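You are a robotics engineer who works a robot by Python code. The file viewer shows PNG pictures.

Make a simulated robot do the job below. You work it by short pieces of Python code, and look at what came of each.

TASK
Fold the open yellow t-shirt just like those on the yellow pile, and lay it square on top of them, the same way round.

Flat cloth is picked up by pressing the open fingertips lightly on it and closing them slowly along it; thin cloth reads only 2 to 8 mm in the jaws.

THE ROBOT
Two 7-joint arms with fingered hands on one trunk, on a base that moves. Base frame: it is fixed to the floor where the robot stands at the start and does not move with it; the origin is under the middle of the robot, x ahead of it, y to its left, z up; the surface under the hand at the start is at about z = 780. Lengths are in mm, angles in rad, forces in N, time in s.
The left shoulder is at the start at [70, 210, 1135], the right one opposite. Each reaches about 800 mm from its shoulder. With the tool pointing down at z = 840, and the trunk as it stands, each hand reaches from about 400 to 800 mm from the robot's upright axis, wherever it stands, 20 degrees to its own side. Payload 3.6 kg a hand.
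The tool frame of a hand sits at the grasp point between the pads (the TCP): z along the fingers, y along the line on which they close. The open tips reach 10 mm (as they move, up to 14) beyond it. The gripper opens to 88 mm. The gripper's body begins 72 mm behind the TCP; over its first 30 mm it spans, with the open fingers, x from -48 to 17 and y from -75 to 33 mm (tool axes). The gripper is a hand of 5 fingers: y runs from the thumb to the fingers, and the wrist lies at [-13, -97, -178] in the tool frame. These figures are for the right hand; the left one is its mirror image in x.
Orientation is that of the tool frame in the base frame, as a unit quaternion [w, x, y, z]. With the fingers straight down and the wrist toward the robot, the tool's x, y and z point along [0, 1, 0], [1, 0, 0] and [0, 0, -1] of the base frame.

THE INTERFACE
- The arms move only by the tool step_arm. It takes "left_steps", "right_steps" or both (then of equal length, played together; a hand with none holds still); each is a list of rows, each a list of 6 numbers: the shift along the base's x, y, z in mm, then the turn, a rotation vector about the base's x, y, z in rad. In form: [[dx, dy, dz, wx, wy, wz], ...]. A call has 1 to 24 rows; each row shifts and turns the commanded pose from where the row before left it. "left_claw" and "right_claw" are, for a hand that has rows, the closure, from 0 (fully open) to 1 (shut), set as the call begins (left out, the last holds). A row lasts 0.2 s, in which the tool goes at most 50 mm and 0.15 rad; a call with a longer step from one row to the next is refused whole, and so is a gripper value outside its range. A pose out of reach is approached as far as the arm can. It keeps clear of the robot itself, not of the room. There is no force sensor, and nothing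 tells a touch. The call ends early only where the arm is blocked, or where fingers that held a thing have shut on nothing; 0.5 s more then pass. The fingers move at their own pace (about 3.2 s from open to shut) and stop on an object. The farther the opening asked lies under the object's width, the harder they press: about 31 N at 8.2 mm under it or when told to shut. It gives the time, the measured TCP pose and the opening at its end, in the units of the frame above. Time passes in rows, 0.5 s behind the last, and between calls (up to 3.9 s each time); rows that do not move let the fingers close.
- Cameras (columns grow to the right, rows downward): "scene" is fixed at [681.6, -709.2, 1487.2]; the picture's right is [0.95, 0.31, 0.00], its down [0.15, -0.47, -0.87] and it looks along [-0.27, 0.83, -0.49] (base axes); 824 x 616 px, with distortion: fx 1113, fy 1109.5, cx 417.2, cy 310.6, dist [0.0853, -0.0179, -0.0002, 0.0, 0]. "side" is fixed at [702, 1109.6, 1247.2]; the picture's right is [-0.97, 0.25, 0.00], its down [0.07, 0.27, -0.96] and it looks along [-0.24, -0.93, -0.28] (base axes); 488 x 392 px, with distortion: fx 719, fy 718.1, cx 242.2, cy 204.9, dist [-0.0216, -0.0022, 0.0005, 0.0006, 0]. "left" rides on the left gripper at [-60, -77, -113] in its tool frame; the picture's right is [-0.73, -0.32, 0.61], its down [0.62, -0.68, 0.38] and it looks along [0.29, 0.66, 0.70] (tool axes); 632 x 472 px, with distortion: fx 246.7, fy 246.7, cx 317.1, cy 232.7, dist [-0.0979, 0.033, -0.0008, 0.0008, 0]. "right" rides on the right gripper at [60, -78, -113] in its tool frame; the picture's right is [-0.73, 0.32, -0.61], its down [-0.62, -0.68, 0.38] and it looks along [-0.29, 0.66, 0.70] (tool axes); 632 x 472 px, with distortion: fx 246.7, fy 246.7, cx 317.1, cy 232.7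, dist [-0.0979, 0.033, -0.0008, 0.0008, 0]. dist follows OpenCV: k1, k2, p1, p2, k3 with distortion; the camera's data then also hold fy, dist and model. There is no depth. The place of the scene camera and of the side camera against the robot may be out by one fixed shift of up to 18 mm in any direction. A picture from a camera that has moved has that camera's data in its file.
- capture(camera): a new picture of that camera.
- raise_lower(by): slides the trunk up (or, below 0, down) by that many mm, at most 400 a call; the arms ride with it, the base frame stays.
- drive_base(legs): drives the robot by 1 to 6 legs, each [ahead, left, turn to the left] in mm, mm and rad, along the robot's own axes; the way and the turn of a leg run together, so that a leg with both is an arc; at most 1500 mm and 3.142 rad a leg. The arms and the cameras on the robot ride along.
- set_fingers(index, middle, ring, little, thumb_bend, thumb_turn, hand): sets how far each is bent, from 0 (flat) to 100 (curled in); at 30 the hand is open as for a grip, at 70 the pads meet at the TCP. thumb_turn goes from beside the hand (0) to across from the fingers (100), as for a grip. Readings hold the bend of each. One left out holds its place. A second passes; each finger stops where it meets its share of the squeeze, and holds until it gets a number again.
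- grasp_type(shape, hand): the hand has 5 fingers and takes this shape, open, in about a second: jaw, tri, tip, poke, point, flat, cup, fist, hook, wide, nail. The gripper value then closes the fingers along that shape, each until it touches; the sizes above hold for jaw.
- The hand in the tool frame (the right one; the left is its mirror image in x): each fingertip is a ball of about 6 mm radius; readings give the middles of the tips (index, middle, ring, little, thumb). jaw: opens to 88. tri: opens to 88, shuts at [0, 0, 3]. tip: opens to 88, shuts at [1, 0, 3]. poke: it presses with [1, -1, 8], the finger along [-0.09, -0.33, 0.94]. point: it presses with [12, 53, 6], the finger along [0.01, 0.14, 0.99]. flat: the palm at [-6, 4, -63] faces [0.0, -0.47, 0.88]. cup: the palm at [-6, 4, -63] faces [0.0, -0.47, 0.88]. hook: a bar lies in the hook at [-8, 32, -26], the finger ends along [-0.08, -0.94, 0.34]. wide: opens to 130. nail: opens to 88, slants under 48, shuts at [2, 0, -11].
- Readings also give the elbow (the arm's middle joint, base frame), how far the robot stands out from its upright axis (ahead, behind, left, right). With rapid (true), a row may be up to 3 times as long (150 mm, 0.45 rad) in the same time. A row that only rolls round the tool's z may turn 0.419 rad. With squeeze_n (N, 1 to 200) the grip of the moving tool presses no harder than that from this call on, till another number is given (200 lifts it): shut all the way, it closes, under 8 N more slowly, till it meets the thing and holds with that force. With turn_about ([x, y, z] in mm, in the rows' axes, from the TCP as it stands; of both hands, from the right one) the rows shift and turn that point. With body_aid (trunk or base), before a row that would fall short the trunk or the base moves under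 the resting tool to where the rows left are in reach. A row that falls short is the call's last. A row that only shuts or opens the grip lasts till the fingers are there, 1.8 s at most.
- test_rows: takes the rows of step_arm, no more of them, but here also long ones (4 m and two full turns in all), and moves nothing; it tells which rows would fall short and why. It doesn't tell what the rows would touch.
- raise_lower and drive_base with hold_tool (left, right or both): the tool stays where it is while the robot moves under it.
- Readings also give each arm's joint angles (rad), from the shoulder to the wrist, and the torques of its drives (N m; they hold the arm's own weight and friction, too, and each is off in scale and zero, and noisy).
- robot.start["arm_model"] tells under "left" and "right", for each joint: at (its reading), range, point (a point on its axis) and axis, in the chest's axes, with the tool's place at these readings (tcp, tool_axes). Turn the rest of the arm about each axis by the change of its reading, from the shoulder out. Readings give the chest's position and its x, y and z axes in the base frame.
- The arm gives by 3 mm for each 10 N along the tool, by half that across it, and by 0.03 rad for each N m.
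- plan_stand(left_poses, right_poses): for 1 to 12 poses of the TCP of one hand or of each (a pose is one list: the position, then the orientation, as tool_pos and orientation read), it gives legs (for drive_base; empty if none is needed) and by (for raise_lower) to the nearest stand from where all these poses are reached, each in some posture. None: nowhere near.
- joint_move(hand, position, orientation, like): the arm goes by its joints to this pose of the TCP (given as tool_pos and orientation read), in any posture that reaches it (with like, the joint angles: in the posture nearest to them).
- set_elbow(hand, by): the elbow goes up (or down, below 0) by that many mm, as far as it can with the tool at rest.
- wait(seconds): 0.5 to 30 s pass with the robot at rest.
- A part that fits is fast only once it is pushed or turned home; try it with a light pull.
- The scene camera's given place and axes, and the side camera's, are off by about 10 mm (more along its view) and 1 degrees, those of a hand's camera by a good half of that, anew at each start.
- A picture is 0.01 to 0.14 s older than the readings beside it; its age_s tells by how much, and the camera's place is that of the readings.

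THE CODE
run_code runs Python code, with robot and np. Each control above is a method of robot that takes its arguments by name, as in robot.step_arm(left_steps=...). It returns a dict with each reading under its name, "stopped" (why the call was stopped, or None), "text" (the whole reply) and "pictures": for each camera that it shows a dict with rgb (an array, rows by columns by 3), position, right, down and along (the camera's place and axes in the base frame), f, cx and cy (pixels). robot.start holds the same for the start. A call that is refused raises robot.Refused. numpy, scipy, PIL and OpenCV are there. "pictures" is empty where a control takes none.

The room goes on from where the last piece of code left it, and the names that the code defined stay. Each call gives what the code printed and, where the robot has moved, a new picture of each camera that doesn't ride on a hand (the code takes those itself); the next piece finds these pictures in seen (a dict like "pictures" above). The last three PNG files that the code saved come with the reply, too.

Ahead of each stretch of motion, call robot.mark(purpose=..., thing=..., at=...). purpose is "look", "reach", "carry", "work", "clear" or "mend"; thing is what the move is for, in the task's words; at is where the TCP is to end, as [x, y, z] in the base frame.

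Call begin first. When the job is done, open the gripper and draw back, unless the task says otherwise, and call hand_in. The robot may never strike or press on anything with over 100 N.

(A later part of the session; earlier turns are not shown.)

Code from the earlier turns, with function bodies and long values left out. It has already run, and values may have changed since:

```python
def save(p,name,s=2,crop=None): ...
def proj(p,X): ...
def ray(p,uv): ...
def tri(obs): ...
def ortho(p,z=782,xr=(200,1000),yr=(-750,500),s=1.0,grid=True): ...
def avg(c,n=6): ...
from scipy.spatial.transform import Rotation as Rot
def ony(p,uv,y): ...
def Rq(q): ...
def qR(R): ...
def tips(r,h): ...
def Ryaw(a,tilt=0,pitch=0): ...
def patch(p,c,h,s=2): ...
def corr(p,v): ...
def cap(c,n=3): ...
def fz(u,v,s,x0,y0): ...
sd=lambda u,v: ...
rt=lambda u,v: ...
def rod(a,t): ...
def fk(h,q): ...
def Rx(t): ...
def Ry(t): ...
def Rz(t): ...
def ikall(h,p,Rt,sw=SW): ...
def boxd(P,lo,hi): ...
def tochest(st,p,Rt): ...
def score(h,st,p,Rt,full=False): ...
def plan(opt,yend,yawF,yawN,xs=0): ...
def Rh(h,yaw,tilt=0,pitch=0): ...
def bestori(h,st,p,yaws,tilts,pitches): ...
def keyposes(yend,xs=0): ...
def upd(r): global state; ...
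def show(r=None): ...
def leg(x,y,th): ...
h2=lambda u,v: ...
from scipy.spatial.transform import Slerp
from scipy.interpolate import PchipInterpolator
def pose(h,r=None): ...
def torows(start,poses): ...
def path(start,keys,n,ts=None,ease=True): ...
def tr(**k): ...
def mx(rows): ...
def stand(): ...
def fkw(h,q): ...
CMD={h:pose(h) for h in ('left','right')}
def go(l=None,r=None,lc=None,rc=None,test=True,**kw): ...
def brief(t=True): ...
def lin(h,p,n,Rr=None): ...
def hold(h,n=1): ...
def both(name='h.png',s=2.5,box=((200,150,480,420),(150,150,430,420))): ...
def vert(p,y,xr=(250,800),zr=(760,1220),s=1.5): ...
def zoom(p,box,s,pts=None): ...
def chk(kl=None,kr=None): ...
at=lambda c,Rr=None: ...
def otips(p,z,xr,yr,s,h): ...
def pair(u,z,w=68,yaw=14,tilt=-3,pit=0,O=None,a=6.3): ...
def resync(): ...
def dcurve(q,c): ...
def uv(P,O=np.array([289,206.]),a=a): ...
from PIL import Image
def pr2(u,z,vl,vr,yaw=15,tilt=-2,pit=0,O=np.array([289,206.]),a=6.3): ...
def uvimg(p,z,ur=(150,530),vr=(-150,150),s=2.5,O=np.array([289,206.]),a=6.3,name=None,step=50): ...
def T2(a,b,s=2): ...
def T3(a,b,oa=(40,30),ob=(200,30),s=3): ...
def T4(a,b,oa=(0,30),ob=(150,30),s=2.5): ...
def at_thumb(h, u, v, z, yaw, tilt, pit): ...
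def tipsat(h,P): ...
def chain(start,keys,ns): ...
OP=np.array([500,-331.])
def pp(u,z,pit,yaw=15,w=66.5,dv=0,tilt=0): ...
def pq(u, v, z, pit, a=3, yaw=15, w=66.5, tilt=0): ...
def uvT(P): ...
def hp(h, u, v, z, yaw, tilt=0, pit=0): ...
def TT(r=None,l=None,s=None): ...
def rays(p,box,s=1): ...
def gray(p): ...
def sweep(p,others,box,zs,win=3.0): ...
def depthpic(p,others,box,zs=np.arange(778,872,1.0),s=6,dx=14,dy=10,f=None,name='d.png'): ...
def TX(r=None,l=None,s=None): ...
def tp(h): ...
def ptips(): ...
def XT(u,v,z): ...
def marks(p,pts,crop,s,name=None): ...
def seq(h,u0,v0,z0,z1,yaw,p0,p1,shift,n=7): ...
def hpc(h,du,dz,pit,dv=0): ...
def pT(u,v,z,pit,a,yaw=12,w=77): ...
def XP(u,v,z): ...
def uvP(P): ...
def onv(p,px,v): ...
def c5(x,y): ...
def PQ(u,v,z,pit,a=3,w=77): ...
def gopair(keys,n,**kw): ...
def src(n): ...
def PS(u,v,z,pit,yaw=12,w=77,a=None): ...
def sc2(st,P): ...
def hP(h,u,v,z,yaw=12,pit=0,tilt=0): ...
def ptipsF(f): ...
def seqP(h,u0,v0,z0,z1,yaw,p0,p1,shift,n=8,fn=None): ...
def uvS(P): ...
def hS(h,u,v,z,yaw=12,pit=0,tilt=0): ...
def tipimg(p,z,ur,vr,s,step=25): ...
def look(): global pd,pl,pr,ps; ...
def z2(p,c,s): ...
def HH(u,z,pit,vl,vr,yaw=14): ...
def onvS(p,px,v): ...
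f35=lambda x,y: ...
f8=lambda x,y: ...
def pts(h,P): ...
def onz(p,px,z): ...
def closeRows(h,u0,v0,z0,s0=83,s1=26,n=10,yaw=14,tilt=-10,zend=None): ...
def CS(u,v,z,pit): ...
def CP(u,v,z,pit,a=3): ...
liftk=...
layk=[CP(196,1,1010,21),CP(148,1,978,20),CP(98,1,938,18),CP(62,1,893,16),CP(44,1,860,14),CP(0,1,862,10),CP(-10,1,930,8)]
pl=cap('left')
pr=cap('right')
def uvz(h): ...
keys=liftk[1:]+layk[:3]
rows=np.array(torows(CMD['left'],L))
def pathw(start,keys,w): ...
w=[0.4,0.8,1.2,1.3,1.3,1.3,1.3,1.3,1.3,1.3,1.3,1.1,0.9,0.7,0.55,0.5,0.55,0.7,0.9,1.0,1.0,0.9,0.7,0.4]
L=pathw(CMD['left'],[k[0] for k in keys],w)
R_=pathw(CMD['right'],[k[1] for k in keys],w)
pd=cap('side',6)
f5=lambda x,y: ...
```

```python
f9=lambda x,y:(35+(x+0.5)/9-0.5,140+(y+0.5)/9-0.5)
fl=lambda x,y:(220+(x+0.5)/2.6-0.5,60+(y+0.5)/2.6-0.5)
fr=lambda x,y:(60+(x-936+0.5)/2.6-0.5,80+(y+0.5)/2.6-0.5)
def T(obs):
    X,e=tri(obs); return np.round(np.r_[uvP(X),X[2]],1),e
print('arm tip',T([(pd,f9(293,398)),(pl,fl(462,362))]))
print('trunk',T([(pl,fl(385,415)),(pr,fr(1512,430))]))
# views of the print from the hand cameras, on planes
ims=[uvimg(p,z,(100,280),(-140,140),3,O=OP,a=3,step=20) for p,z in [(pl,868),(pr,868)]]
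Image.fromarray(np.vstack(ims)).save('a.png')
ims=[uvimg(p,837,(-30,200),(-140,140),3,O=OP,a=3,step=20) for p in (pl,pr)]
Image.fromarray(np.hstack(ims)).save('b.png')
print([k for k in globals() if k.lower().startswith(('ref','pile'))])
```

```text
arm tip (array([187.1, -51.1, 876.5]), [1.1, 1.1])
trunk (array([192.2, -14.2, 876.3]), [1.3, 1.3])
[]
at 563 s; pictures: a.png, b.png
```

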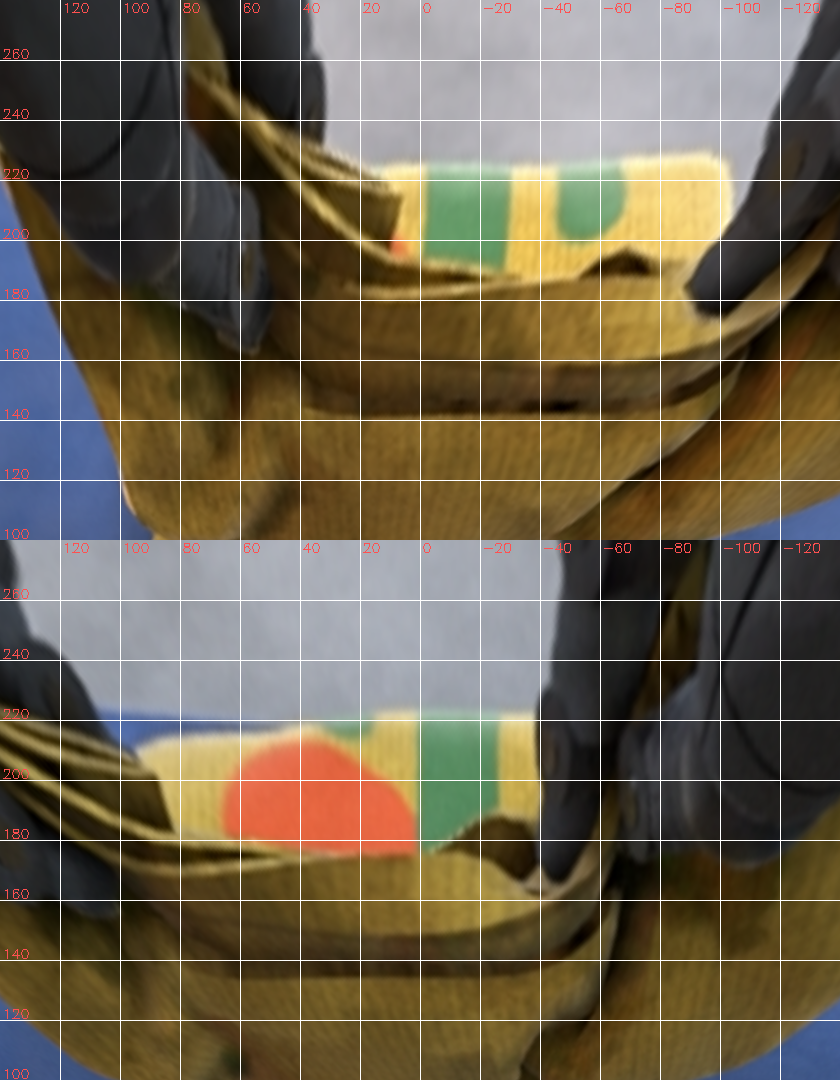

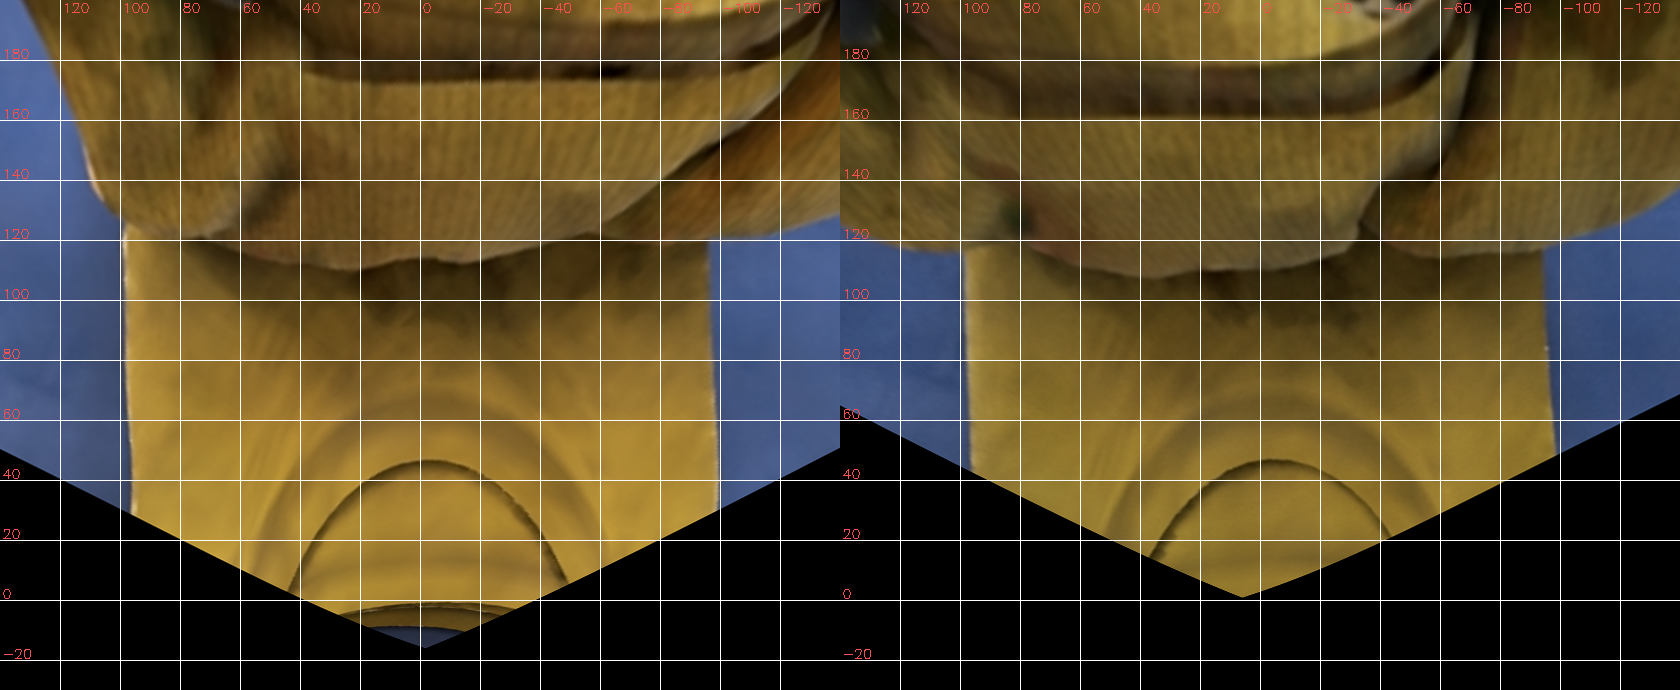

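```python
gopair([CP(70,3,905,16),CP(52,3,872,14)],7)
ptipsF(uvP)
look(); pd=cap('side',6)
Image.fromarray(z2(pd,(35,140,185,260),9)).save('a.png')
ims=[uvimg(p,862,(-20,260),(-140,140),3,O=OP,a=3,step=20) for p in (pl,pr)]
Image.fromarray(np.hstack(ims)).save('b.png')
```

```text
left [ 548.5 -275.7  872.2] err [-0.6 -1.8  0.2] rot [-0.003 -0.004 -0.003] w 4.0 tipz [869.8 874.7 869.6 877.6 869.5]
    bend [60.0, 57.0, 67.0, 69.0, 70.0, 100.0] tq [9.49, 0.21, 2.76, 1.01, -0.27, -0.63, -0.02]
right [ 552.3 -377.5  873.4] err [-2.2 -0.8  1.4] rot [-0.003  0.007 -0.002] w 5.5 tipz [871.7 875.1 872.4 878.9 875.7]
    bend [70.0, 53.0, 62.0, 68.0, 72.0, 100.0] tq [5.01, 6.73, 4.86, 0.57, -0.22, -0.29, -0.14]
t 565.4 chest [107.5, -139.9, 1169.2]
left [(60.2, 42.1, 869.8), (74.8, 55.6, 874.7), (65.1, 72.8, 869.6), (67.8, 87.3, 877.6), (49.6, 53.2, 869.5)]
right [(50.9, -41.4, 871.7), (76.7, -52.8, 875.1), (69.6, -68.3, 872.4), (66.4, -84.0, 878.9), (57.4, -54.0, 875.7)]
at 569 s; pictures: scene, side, c.png, a.png, b.png
```

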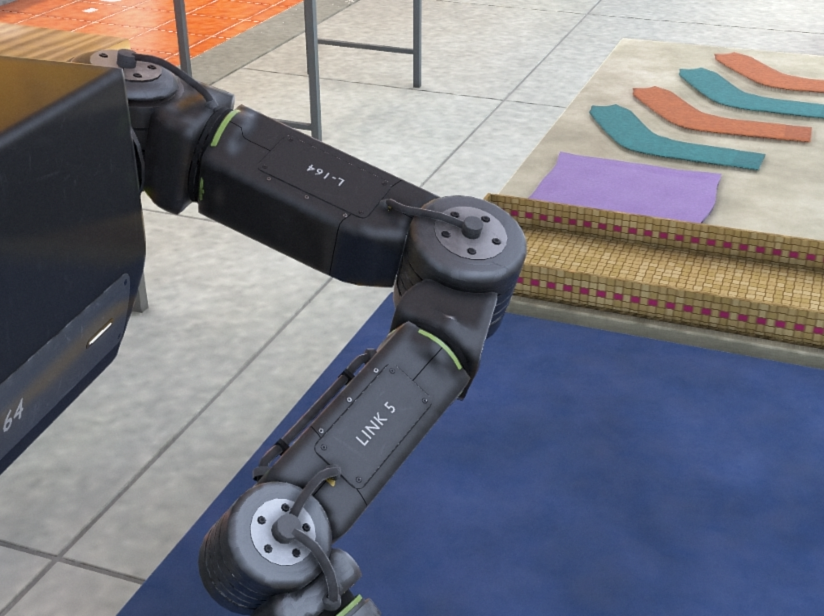

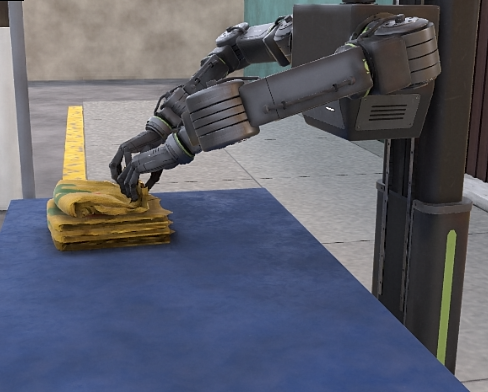

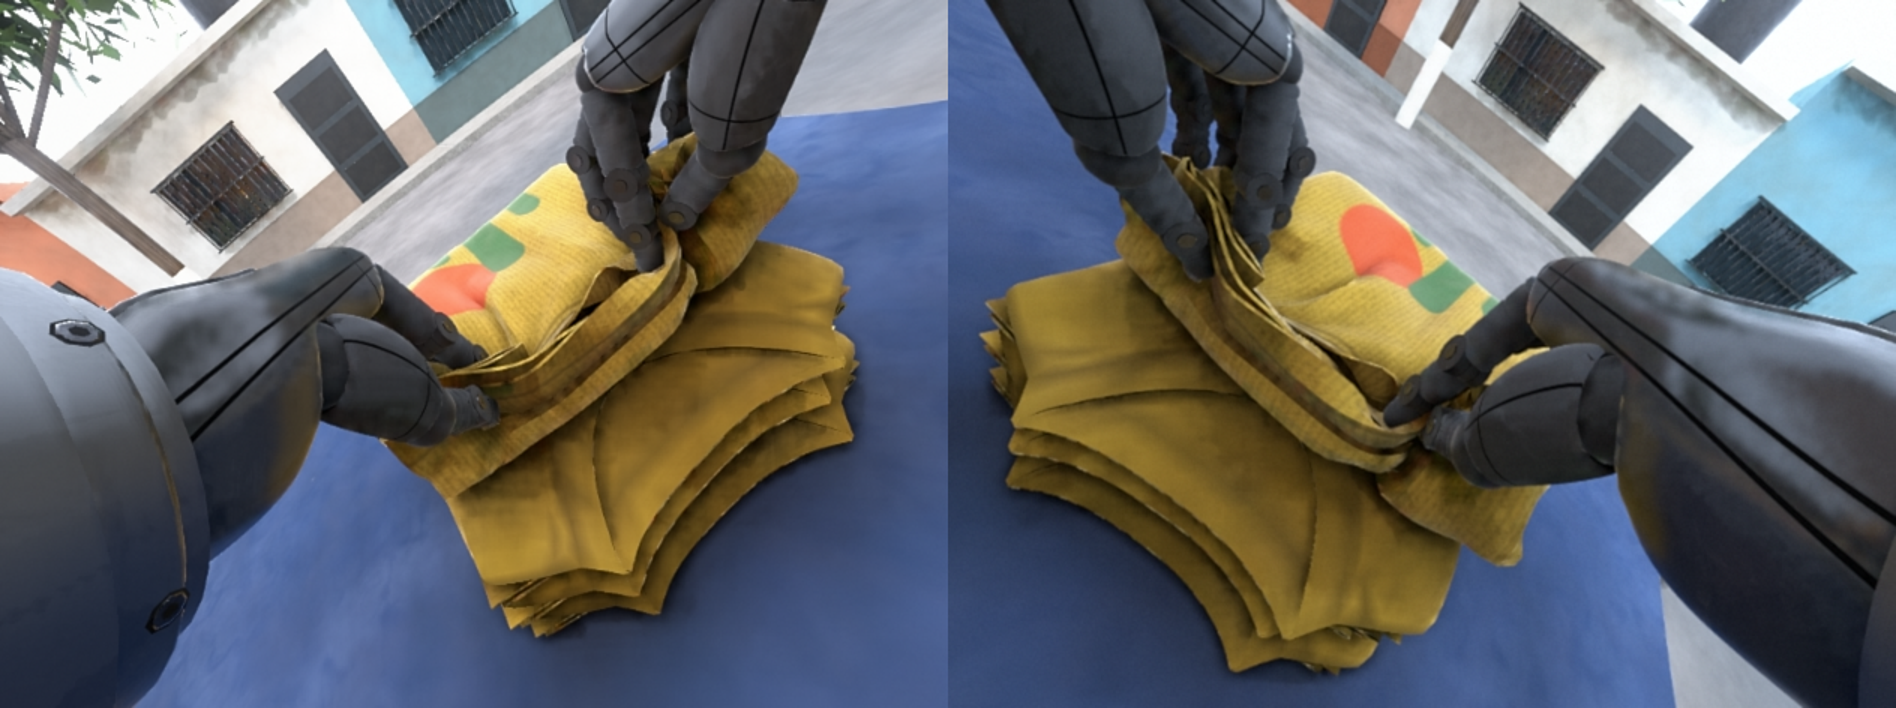

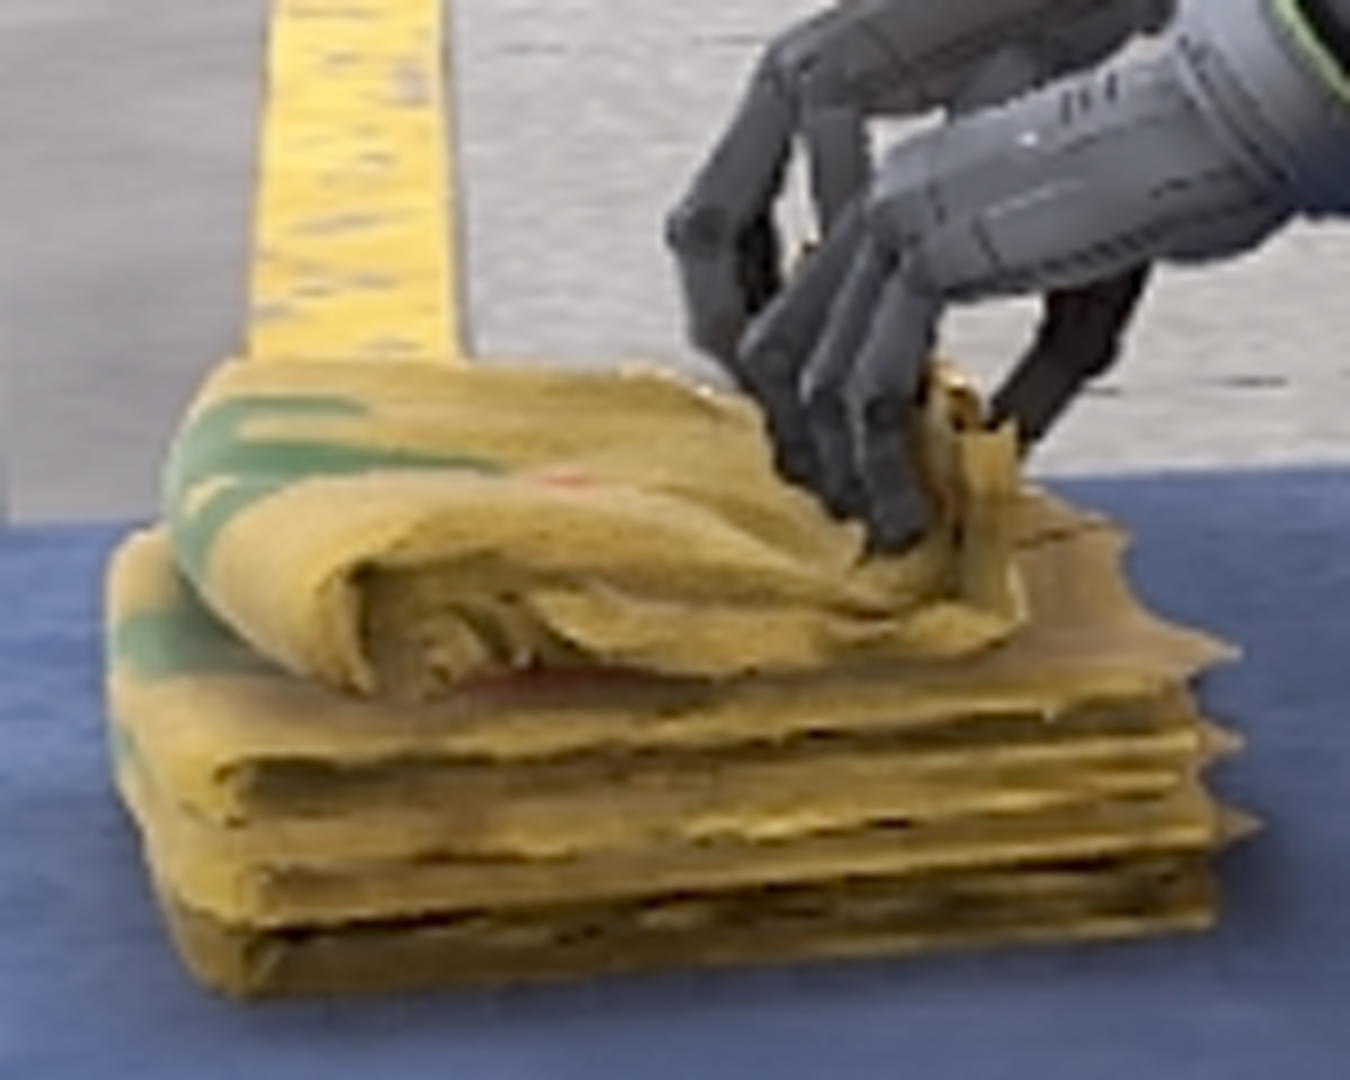

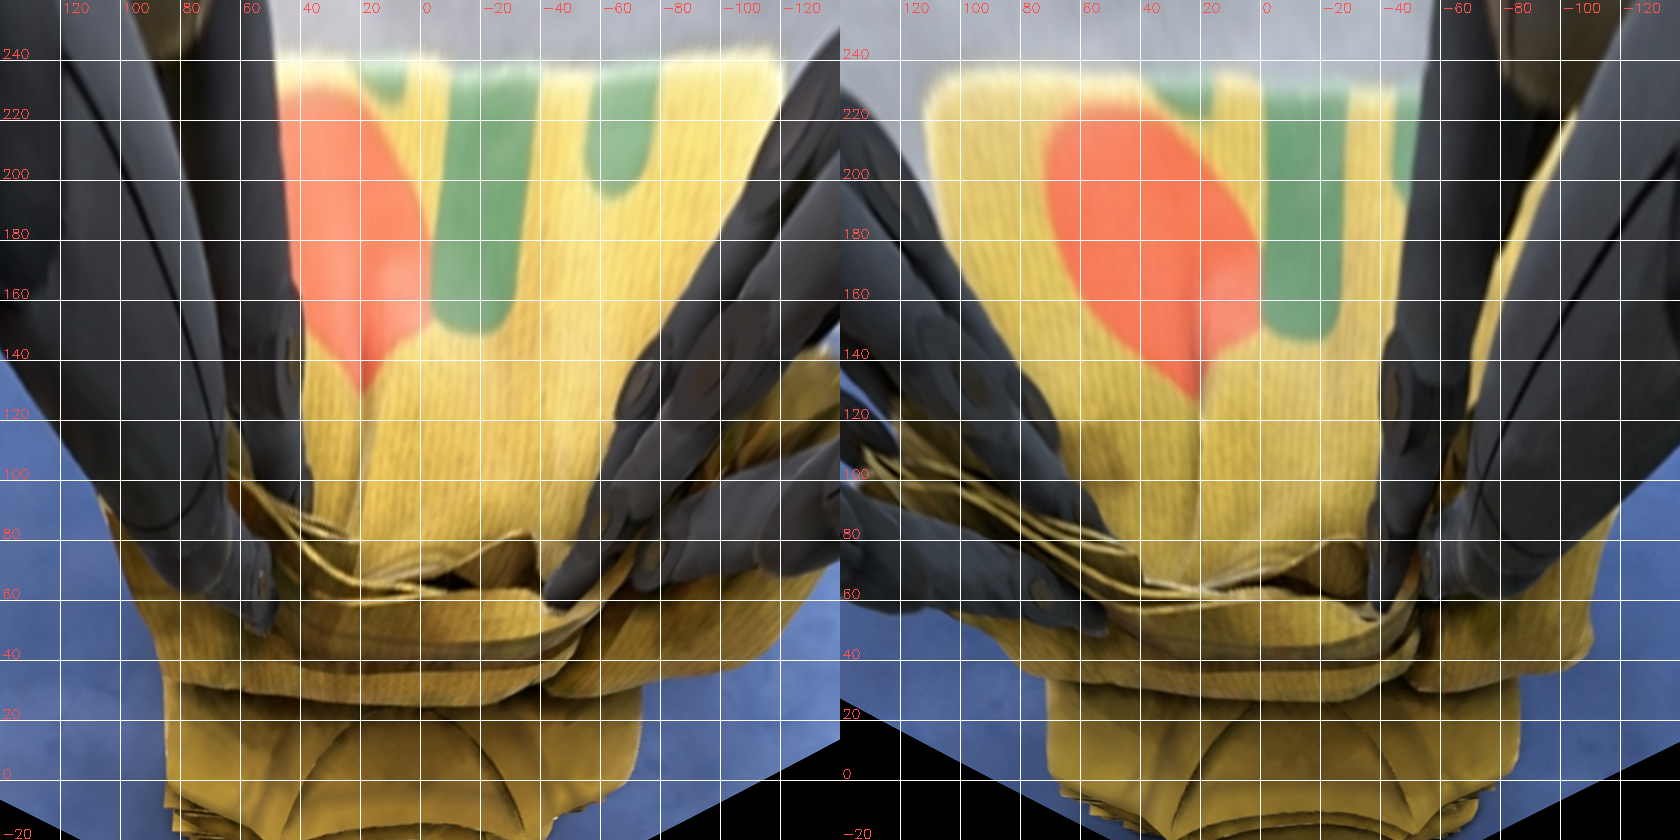

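```python
for nm,px,vs in [('left corner',(300,610),(60,80,100)),('left bottom',(370,695),(60,80,100)),('left top',(480,550),(60,80,100)),('mid fold',(168,485),(0,-30,30)),('far corner',(225,362),(-80,-100,-120)),('hem bottom edge',(700,675),(70,90,110)),('hem corner',(1020,620),(70,90,110)),('shoulder',(860,600),(70,90,110))]:
    print(nm,[ (v,onv(pd,f9(*px),v)) for v in vs])
print(pl['position'],uvP(pl['position']),pr['position'],uvP(pr['position']))
Z,Q,P=depthpic(pl,[pr],(250,80,560,260),zs=np.arange(825,900,1.0),s=5,dx=16,dy=11,f=uvP,name='a.png')
Z,Q,P=depthpic(pr,[pl],(90,90,420,390),zs=np.arange(825,900,1.0),s=4,dx=20,dy=14,f=uvP,name='b.png')
```

```text
left corner [(60, array([194.9,  60. , 856.6])), (80, array([196.1,  80. , 862.3])), (100, array([197.4, 100. , 868.1]))]
left bottom [(60, array([181.3,  60. , 836.2])), (80, array([182.8,  80. , 842.2])), (100, array([184.2, 100. , 848.3]))]
left top [(60, array([156.1,  60. , 866.8])), (80, array([157.9,  80. , 872.4])), (100, array([159.7, 100. , 878. ]))]
mid fold [(0, array([218. ,  -0. , 870.6])), (-30, array([216.7, -30. , 862.7])), (30, array([219.3,  30. , 878.6]))]
far corner [(-80, array([199.7, -80. , 878. ])), (-100, array([ 198.6, -100. ,  873.1])), (-120, array([ 197.5, -120. ,  868.2]))]
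hem bottom edge [(70, array([111.4,  70. , 837.4])), (90, array([113.9,  90. , 843.4])), (110, array([116.3, 110. , 849.5]))]
hem corner [(70, array([ 40.6,  70. , 843.8])), (90, array([ 44.1,  90. , 849.7])), (110, array([ 47.6, 110. , 855.7]))]
shoulder [(70, array([ 75.8,  70. , 851.4])), (90, array([ 78.8,  90. , 857.3])), (110, array([ 81.8, 110. , 863.1]))]
[ 436.39802427 -293.14823958  970.94402181] [-61.53380336  41.12855612] [ 457.58638824 -367.07836257  968.43877396] [-44.24368098 -33.8091615 ]
Traceback (most recent call last):
  File "code270", line 4, in <module>
    Z,Q,P=depthpic(pl,[pr],(250,80,560,260),zs=np.arange(825,900,1.0),s=5,dx=16,dy=11,f=uvP,name='a.png')
          ~~~~~~~~^^^^^^^^^^^^^^^^^^^^^^^^^^^^^^^^^^^^^^^^^^^^^^^^^^^^^^^^^^^^^^^^^^^^^^^^^^^^^^^^^^^^^^^
  File "code125", line 8, in depthpic
    Z,Q,P=sweep(p,others,box,zs)
          ~~~~~^^^^^^^^^^^^^^^^^
  File "code122", line 15, in sweep
    d,xs,ys=rays(p,box); C=np.array(p['position'])
            ~~~~^^^^^^^
  File "code122", line 10, in rays
    d=A-np.array(p['position']); d/=np.linalg.norm(d,axis=1)[:,None]
      ~^~~~~~~~~~~~~~~~~~~~~~~~
ValueError: operands could not be broadcast together with shapes (55800,2) (3,)
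at 569 s; pictures: none, as the robot has not moved
```

```python
def rays(p,box,s=1):
    xs,ys=np.meshgrid(np.arange(box[0],box[2],1/s),np.arange(box[1],box[3],1/s))
    d=ray(p,np.stack([xs,ys],-1).reshape(-1,2))
    return d.reshape(xs.shape+(3,)),xs.astype(np.float32),ys.astype(np.float32)
Z,Q,P=depthpic(pl,[pr],(250,80,560,340),zs=np.arange(825,900,1.0),s=5,dx=16,dy=11,f=uvP,name='a.png')
Z,Q,P=depthpic(pr,[pl],(90,90,420,390),zs=np.arange(825,900,1.0),s=4,dx=20,dy=14,f=uvP,name='b.png')
```

```text
at 569 s; pictures: a.png, b.png
```

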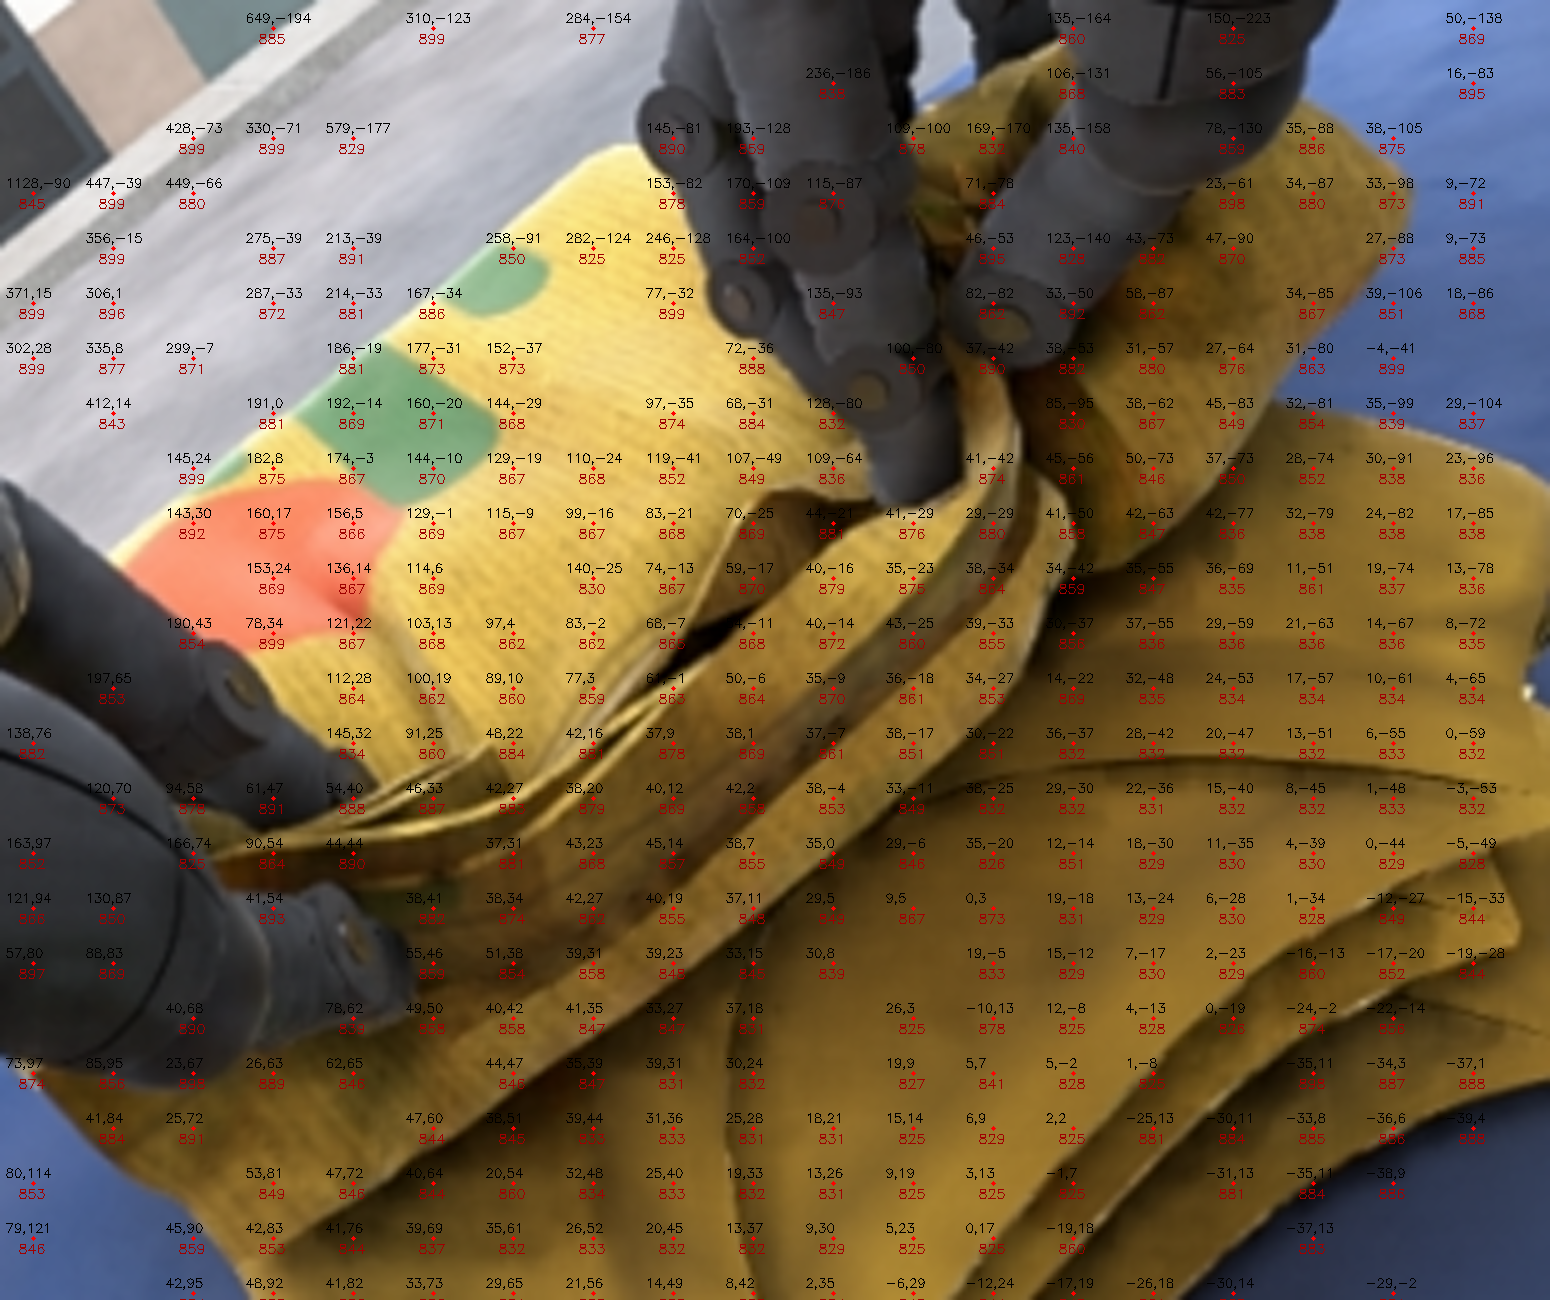

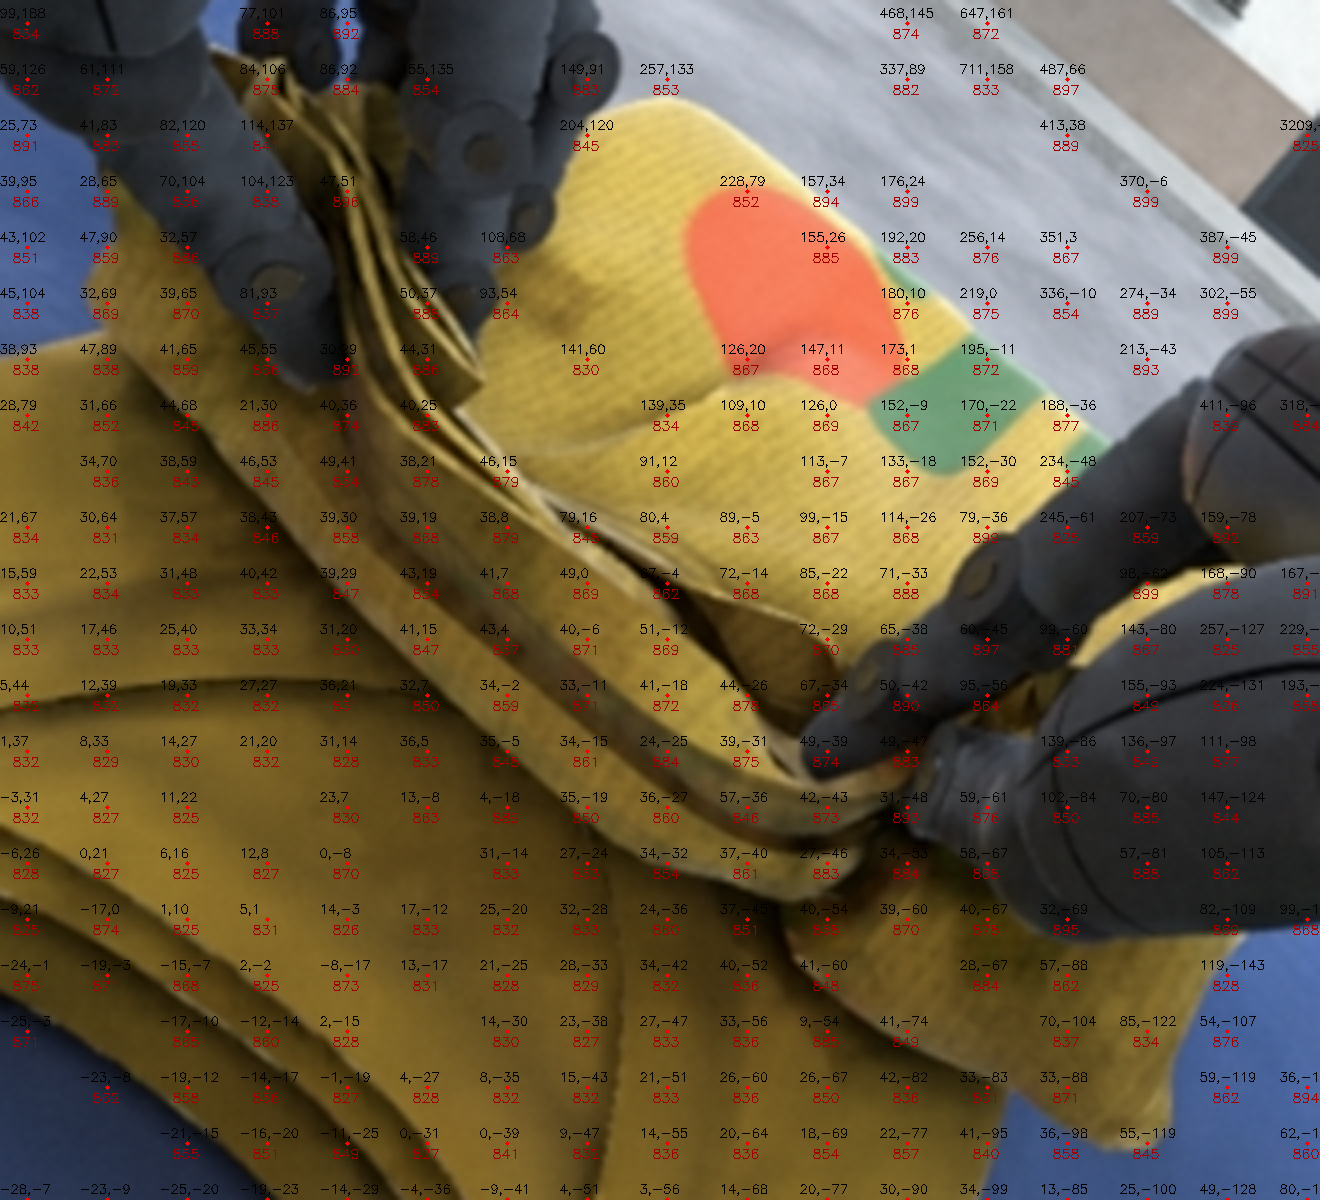

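```python
gopair([CP(54,12,871,13)],4)
ptipsF(uvP)
look(); pd=cap('side',6)
Image.fromarray(z2(pd,(35,140,185,260),9)).save('a.png')
ims=[uvimg(p,z,(-20,260),(-140,140),3,O=OP,a=3,step=20) for p,z in ((pl,850),(pr,855))]
Image.fromarray(np.hstack(ims)).save('b.png')
```

```text
left [ 549.9 -268.   870.7] err [-0.7 -3.2 -0.3] rot [-0.005 -0.004  0.003] w 4.0 tipz [868.2 872.8 867.9 875.9 868.1]
    bend [60.0, 57.0, 67.0, 69.0, 70.0, 100.0] tq [9.78, 1.0, 2.77, 1.0, -0.21, -0.81, -0.09]
right [ 553.9 -369.3  871.9] err [-2.1 -1.7  0.9] rot [-0.001  0.009  0.001] w 5.8 tipz [871.  874.5 870.6 877.2 874. ]
    bend [70.0, 53.0, 62.0, 68.0, 72.0, 100.0] tq [6.07, 5.64, 5.02, 1.24, -0.12, -0.21, -0.1]
t 573.7 chest [107.7, -140.2, 1169.2]
left [(61.9, 49.7, 868.2), (76.6, 63.3, 872.8), (66.8, 80.5, 867.9), (69.6, 95.0, 875.9), (51.3, 60.8, 868.1)]
right [(52.8, -34.1, 871.0), (79.8, -44.4, 874.5), (71.7, -60.1, 870.6), (68.7, -75.8, 877.2), (59.5, -45.8, 874.0)]
at 575 s; pictures: scene, side, c.png, a.png, b.png
```

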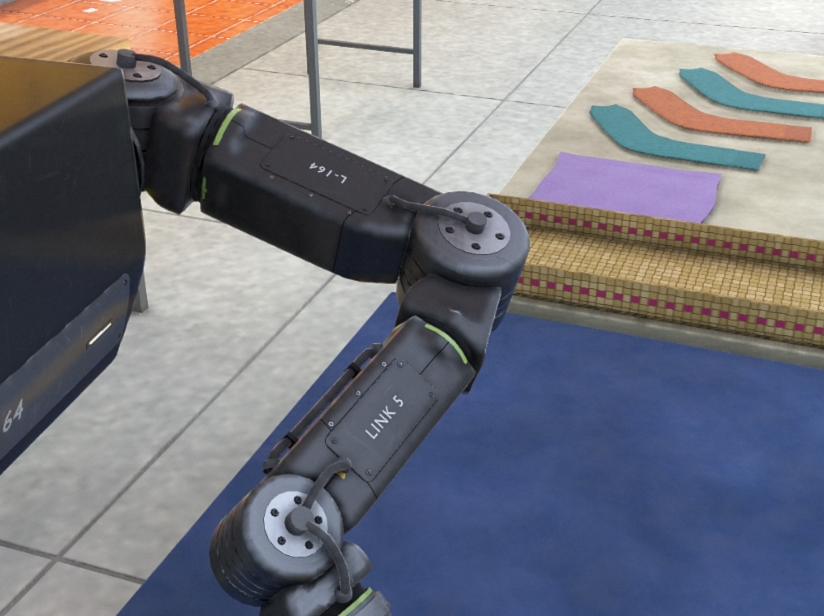

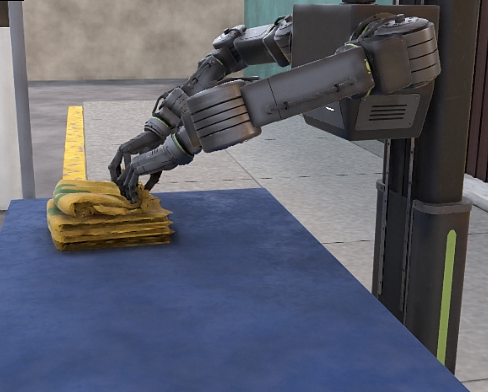

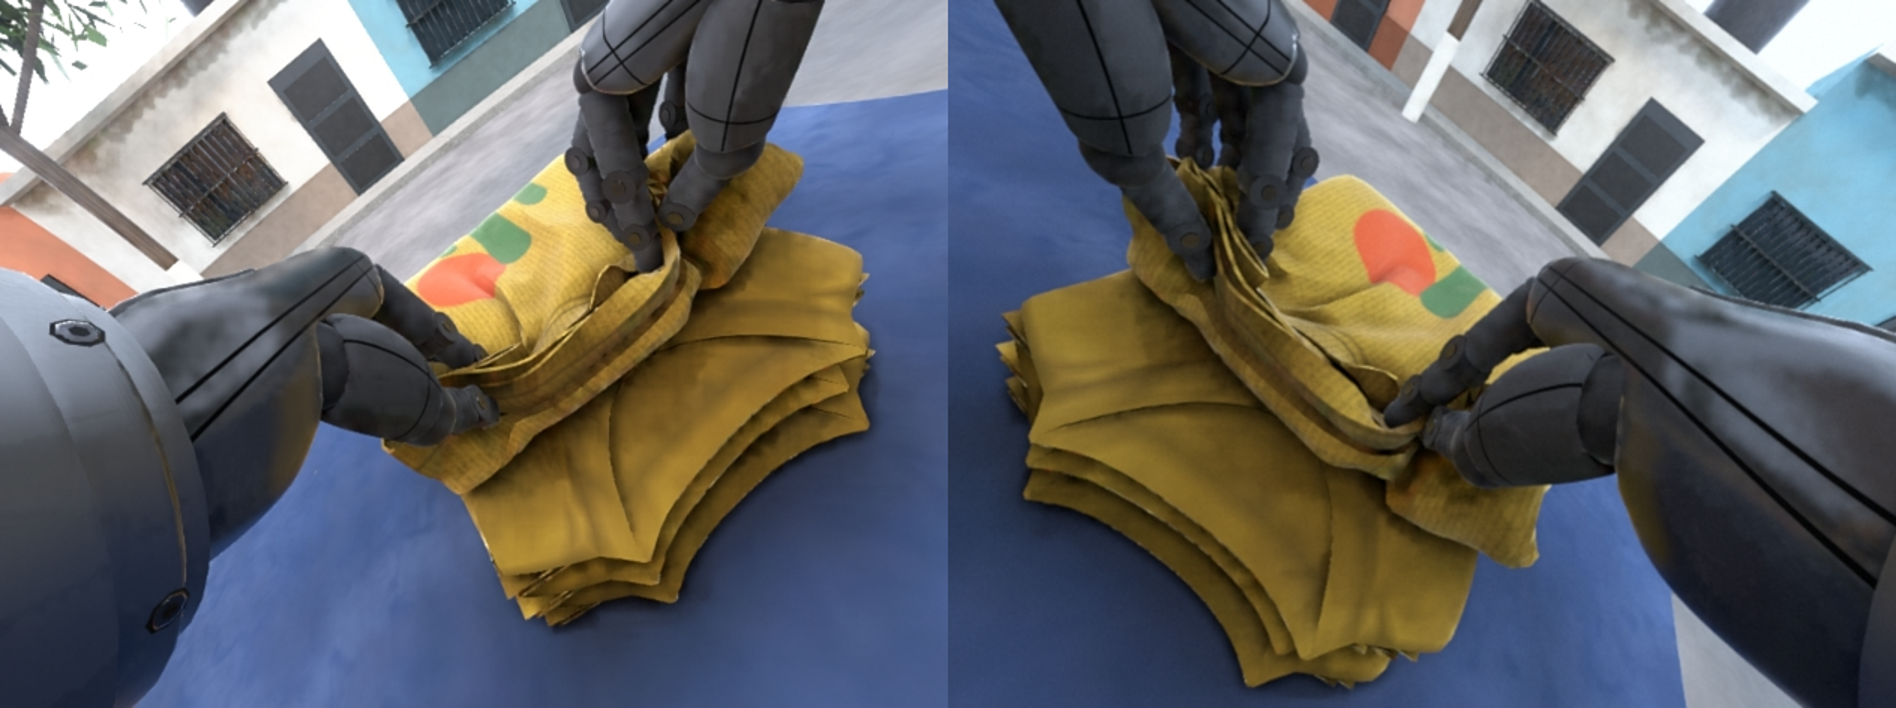

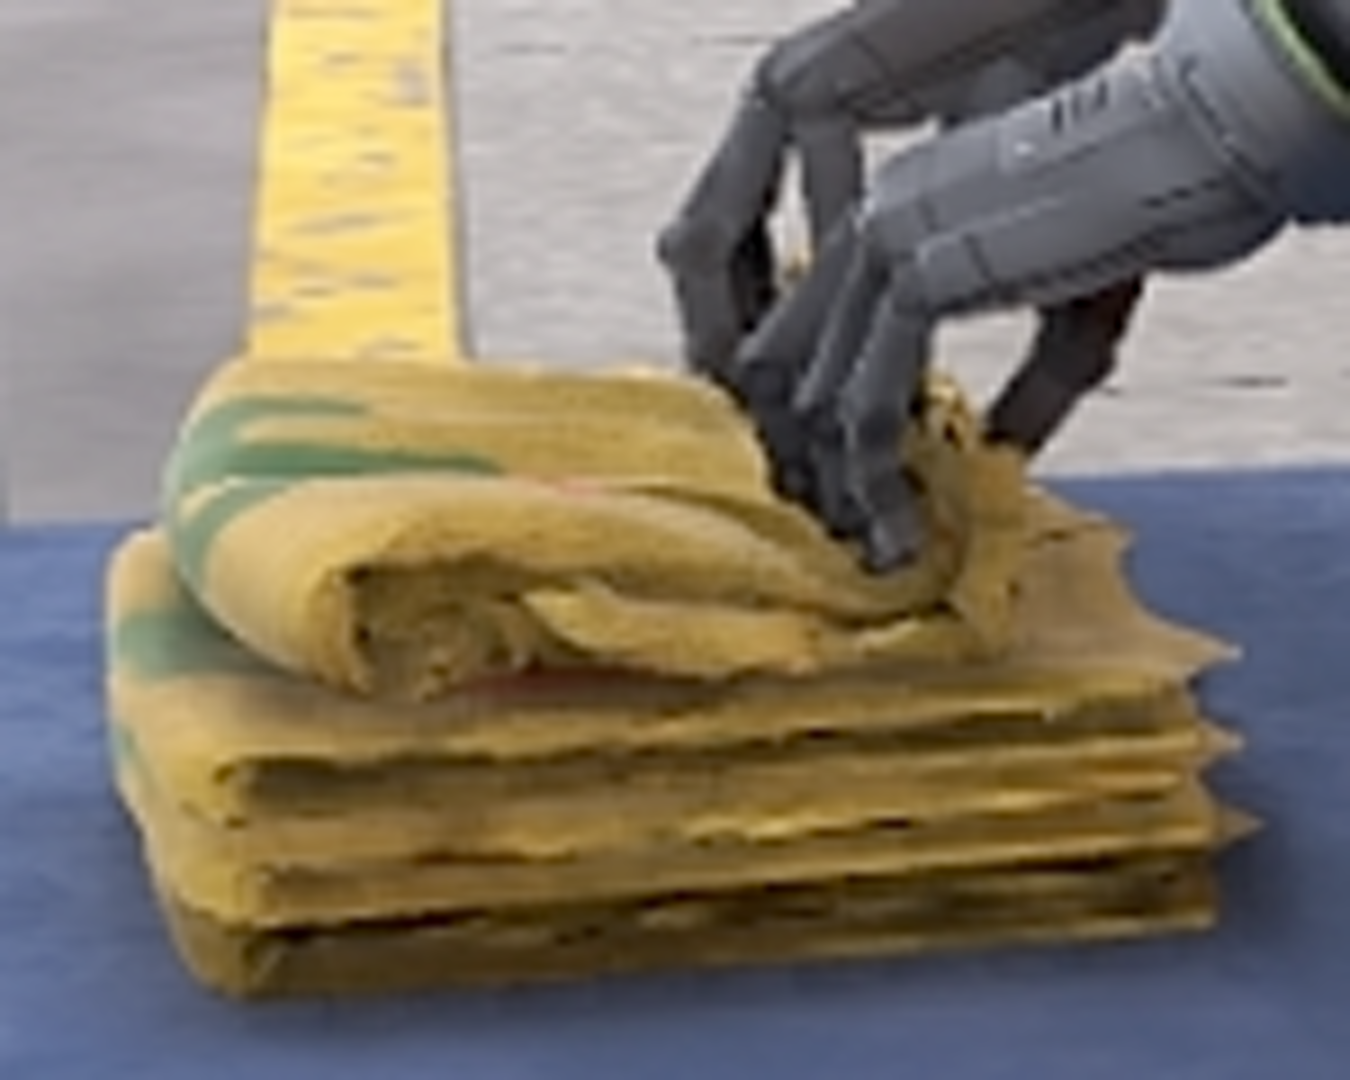

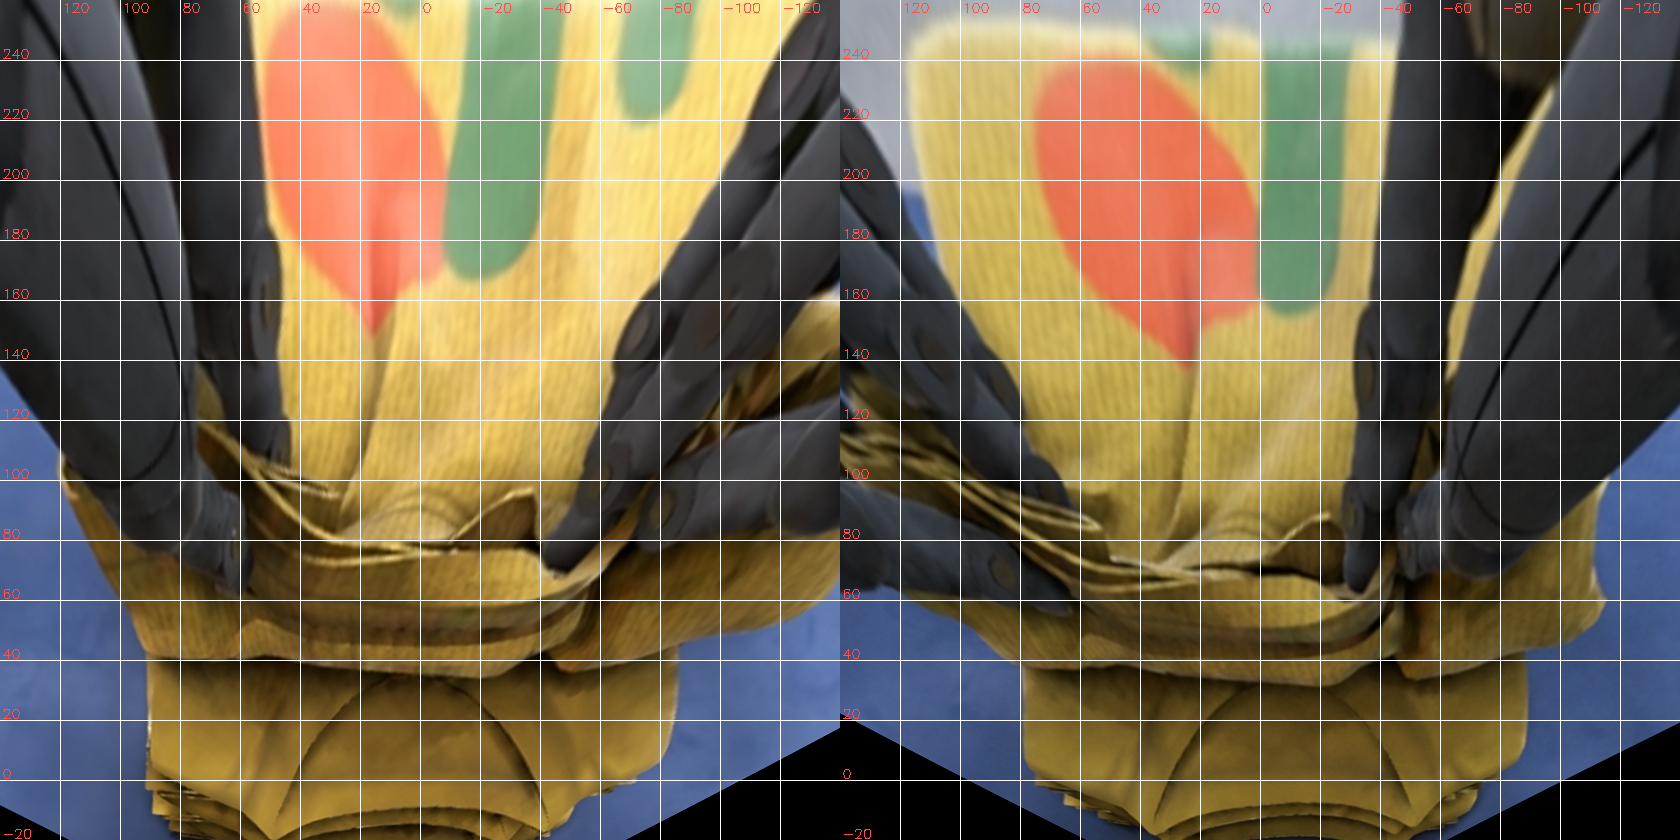

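```python
robot.mark(purpose='clear',thing='folded yellow t-shirt',at=[float(x) for x in (CP(-15,8,925,6)[0][0]+CP(-15,8,925,6)[1][0])/2])
ks=[CP(53,12,871,13),CP(51,12,870.5,13),CP(48,12,870,12.5),CP(45,12,869,12),CP(42,12,868,11.5),CP(38,12,867,11),CP(32,11.5,866.5,10.5),CP(25,11,866,10),CP(17,10.5,865,10),CP(9,10,864,10),CP(1,10,863,10),CP(-7,10,863,10),CP(-15,10,865,10),CP(-21,10,873,9),CP(-23,9,890,8),CP(-20,8,910,7),CP(-15,8,925,6)]
go([k[0] for k in ks],[k[1] for k in ks],lc=0.55,rc=0.55)
ptipsF(uvP)
look(); pd=cap('side',6)
Image.fromarray(z2(pd,(35,140,185,260),9)).save('a.png')
ims=[uvimg(p,z,(-40,260),(-140,140),3,O=OP,a=3,step=20) for p,z in ((pl,855),(pr,855))]
Image.fromarray(np.hstack(ims)).save('b.png')
```

```text
left [ 481.9 -272.6  924.1] err [-0.  -0.2 -0.9] rot [-0.002  0.004  0.002] w 38.8 tipz [923.5 921.  922.8 930.2 918.1]
    bend [52.0, 52.0, 52.0, 52.0, 52.0, 100.0] tq [9.33, 0.79, 3.25, 0.5, -0.46, -0.12, 0.13]
right [ 486.3 -376.9  925. ] err [-1.  -1.7  0. ] rot [0.    0.009 0.003] w 40.0 tipz [925.1 922.4 924.  931.9 919.4]
    bend [52.0, 52.0, 52.0, 52.0, 52.0, 100.0] tq [3.82, 5.21, 4.98, 1.63, -0.22, 0.45, 0.01]
t 579.5 chest [107.5, -140.2, 1169.2]
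left [(9.8, 47.9, 923.5), (12.7, 60.7, 921.0), (15.3, 75.9, 922.8), (18.7, 89.5, 930.2), (-39.9, 64.3, 918.1)]
right [(8.3, -33.3, 925.1), (11.9, -47.2, 922.4), (14.6, -61.4, 924.0), (19.0, -75.0, 931.9), (-42.4, -50.9, 919.4)]
at 579 s; pictures: scene, side, c.png, a.png, b.png
```

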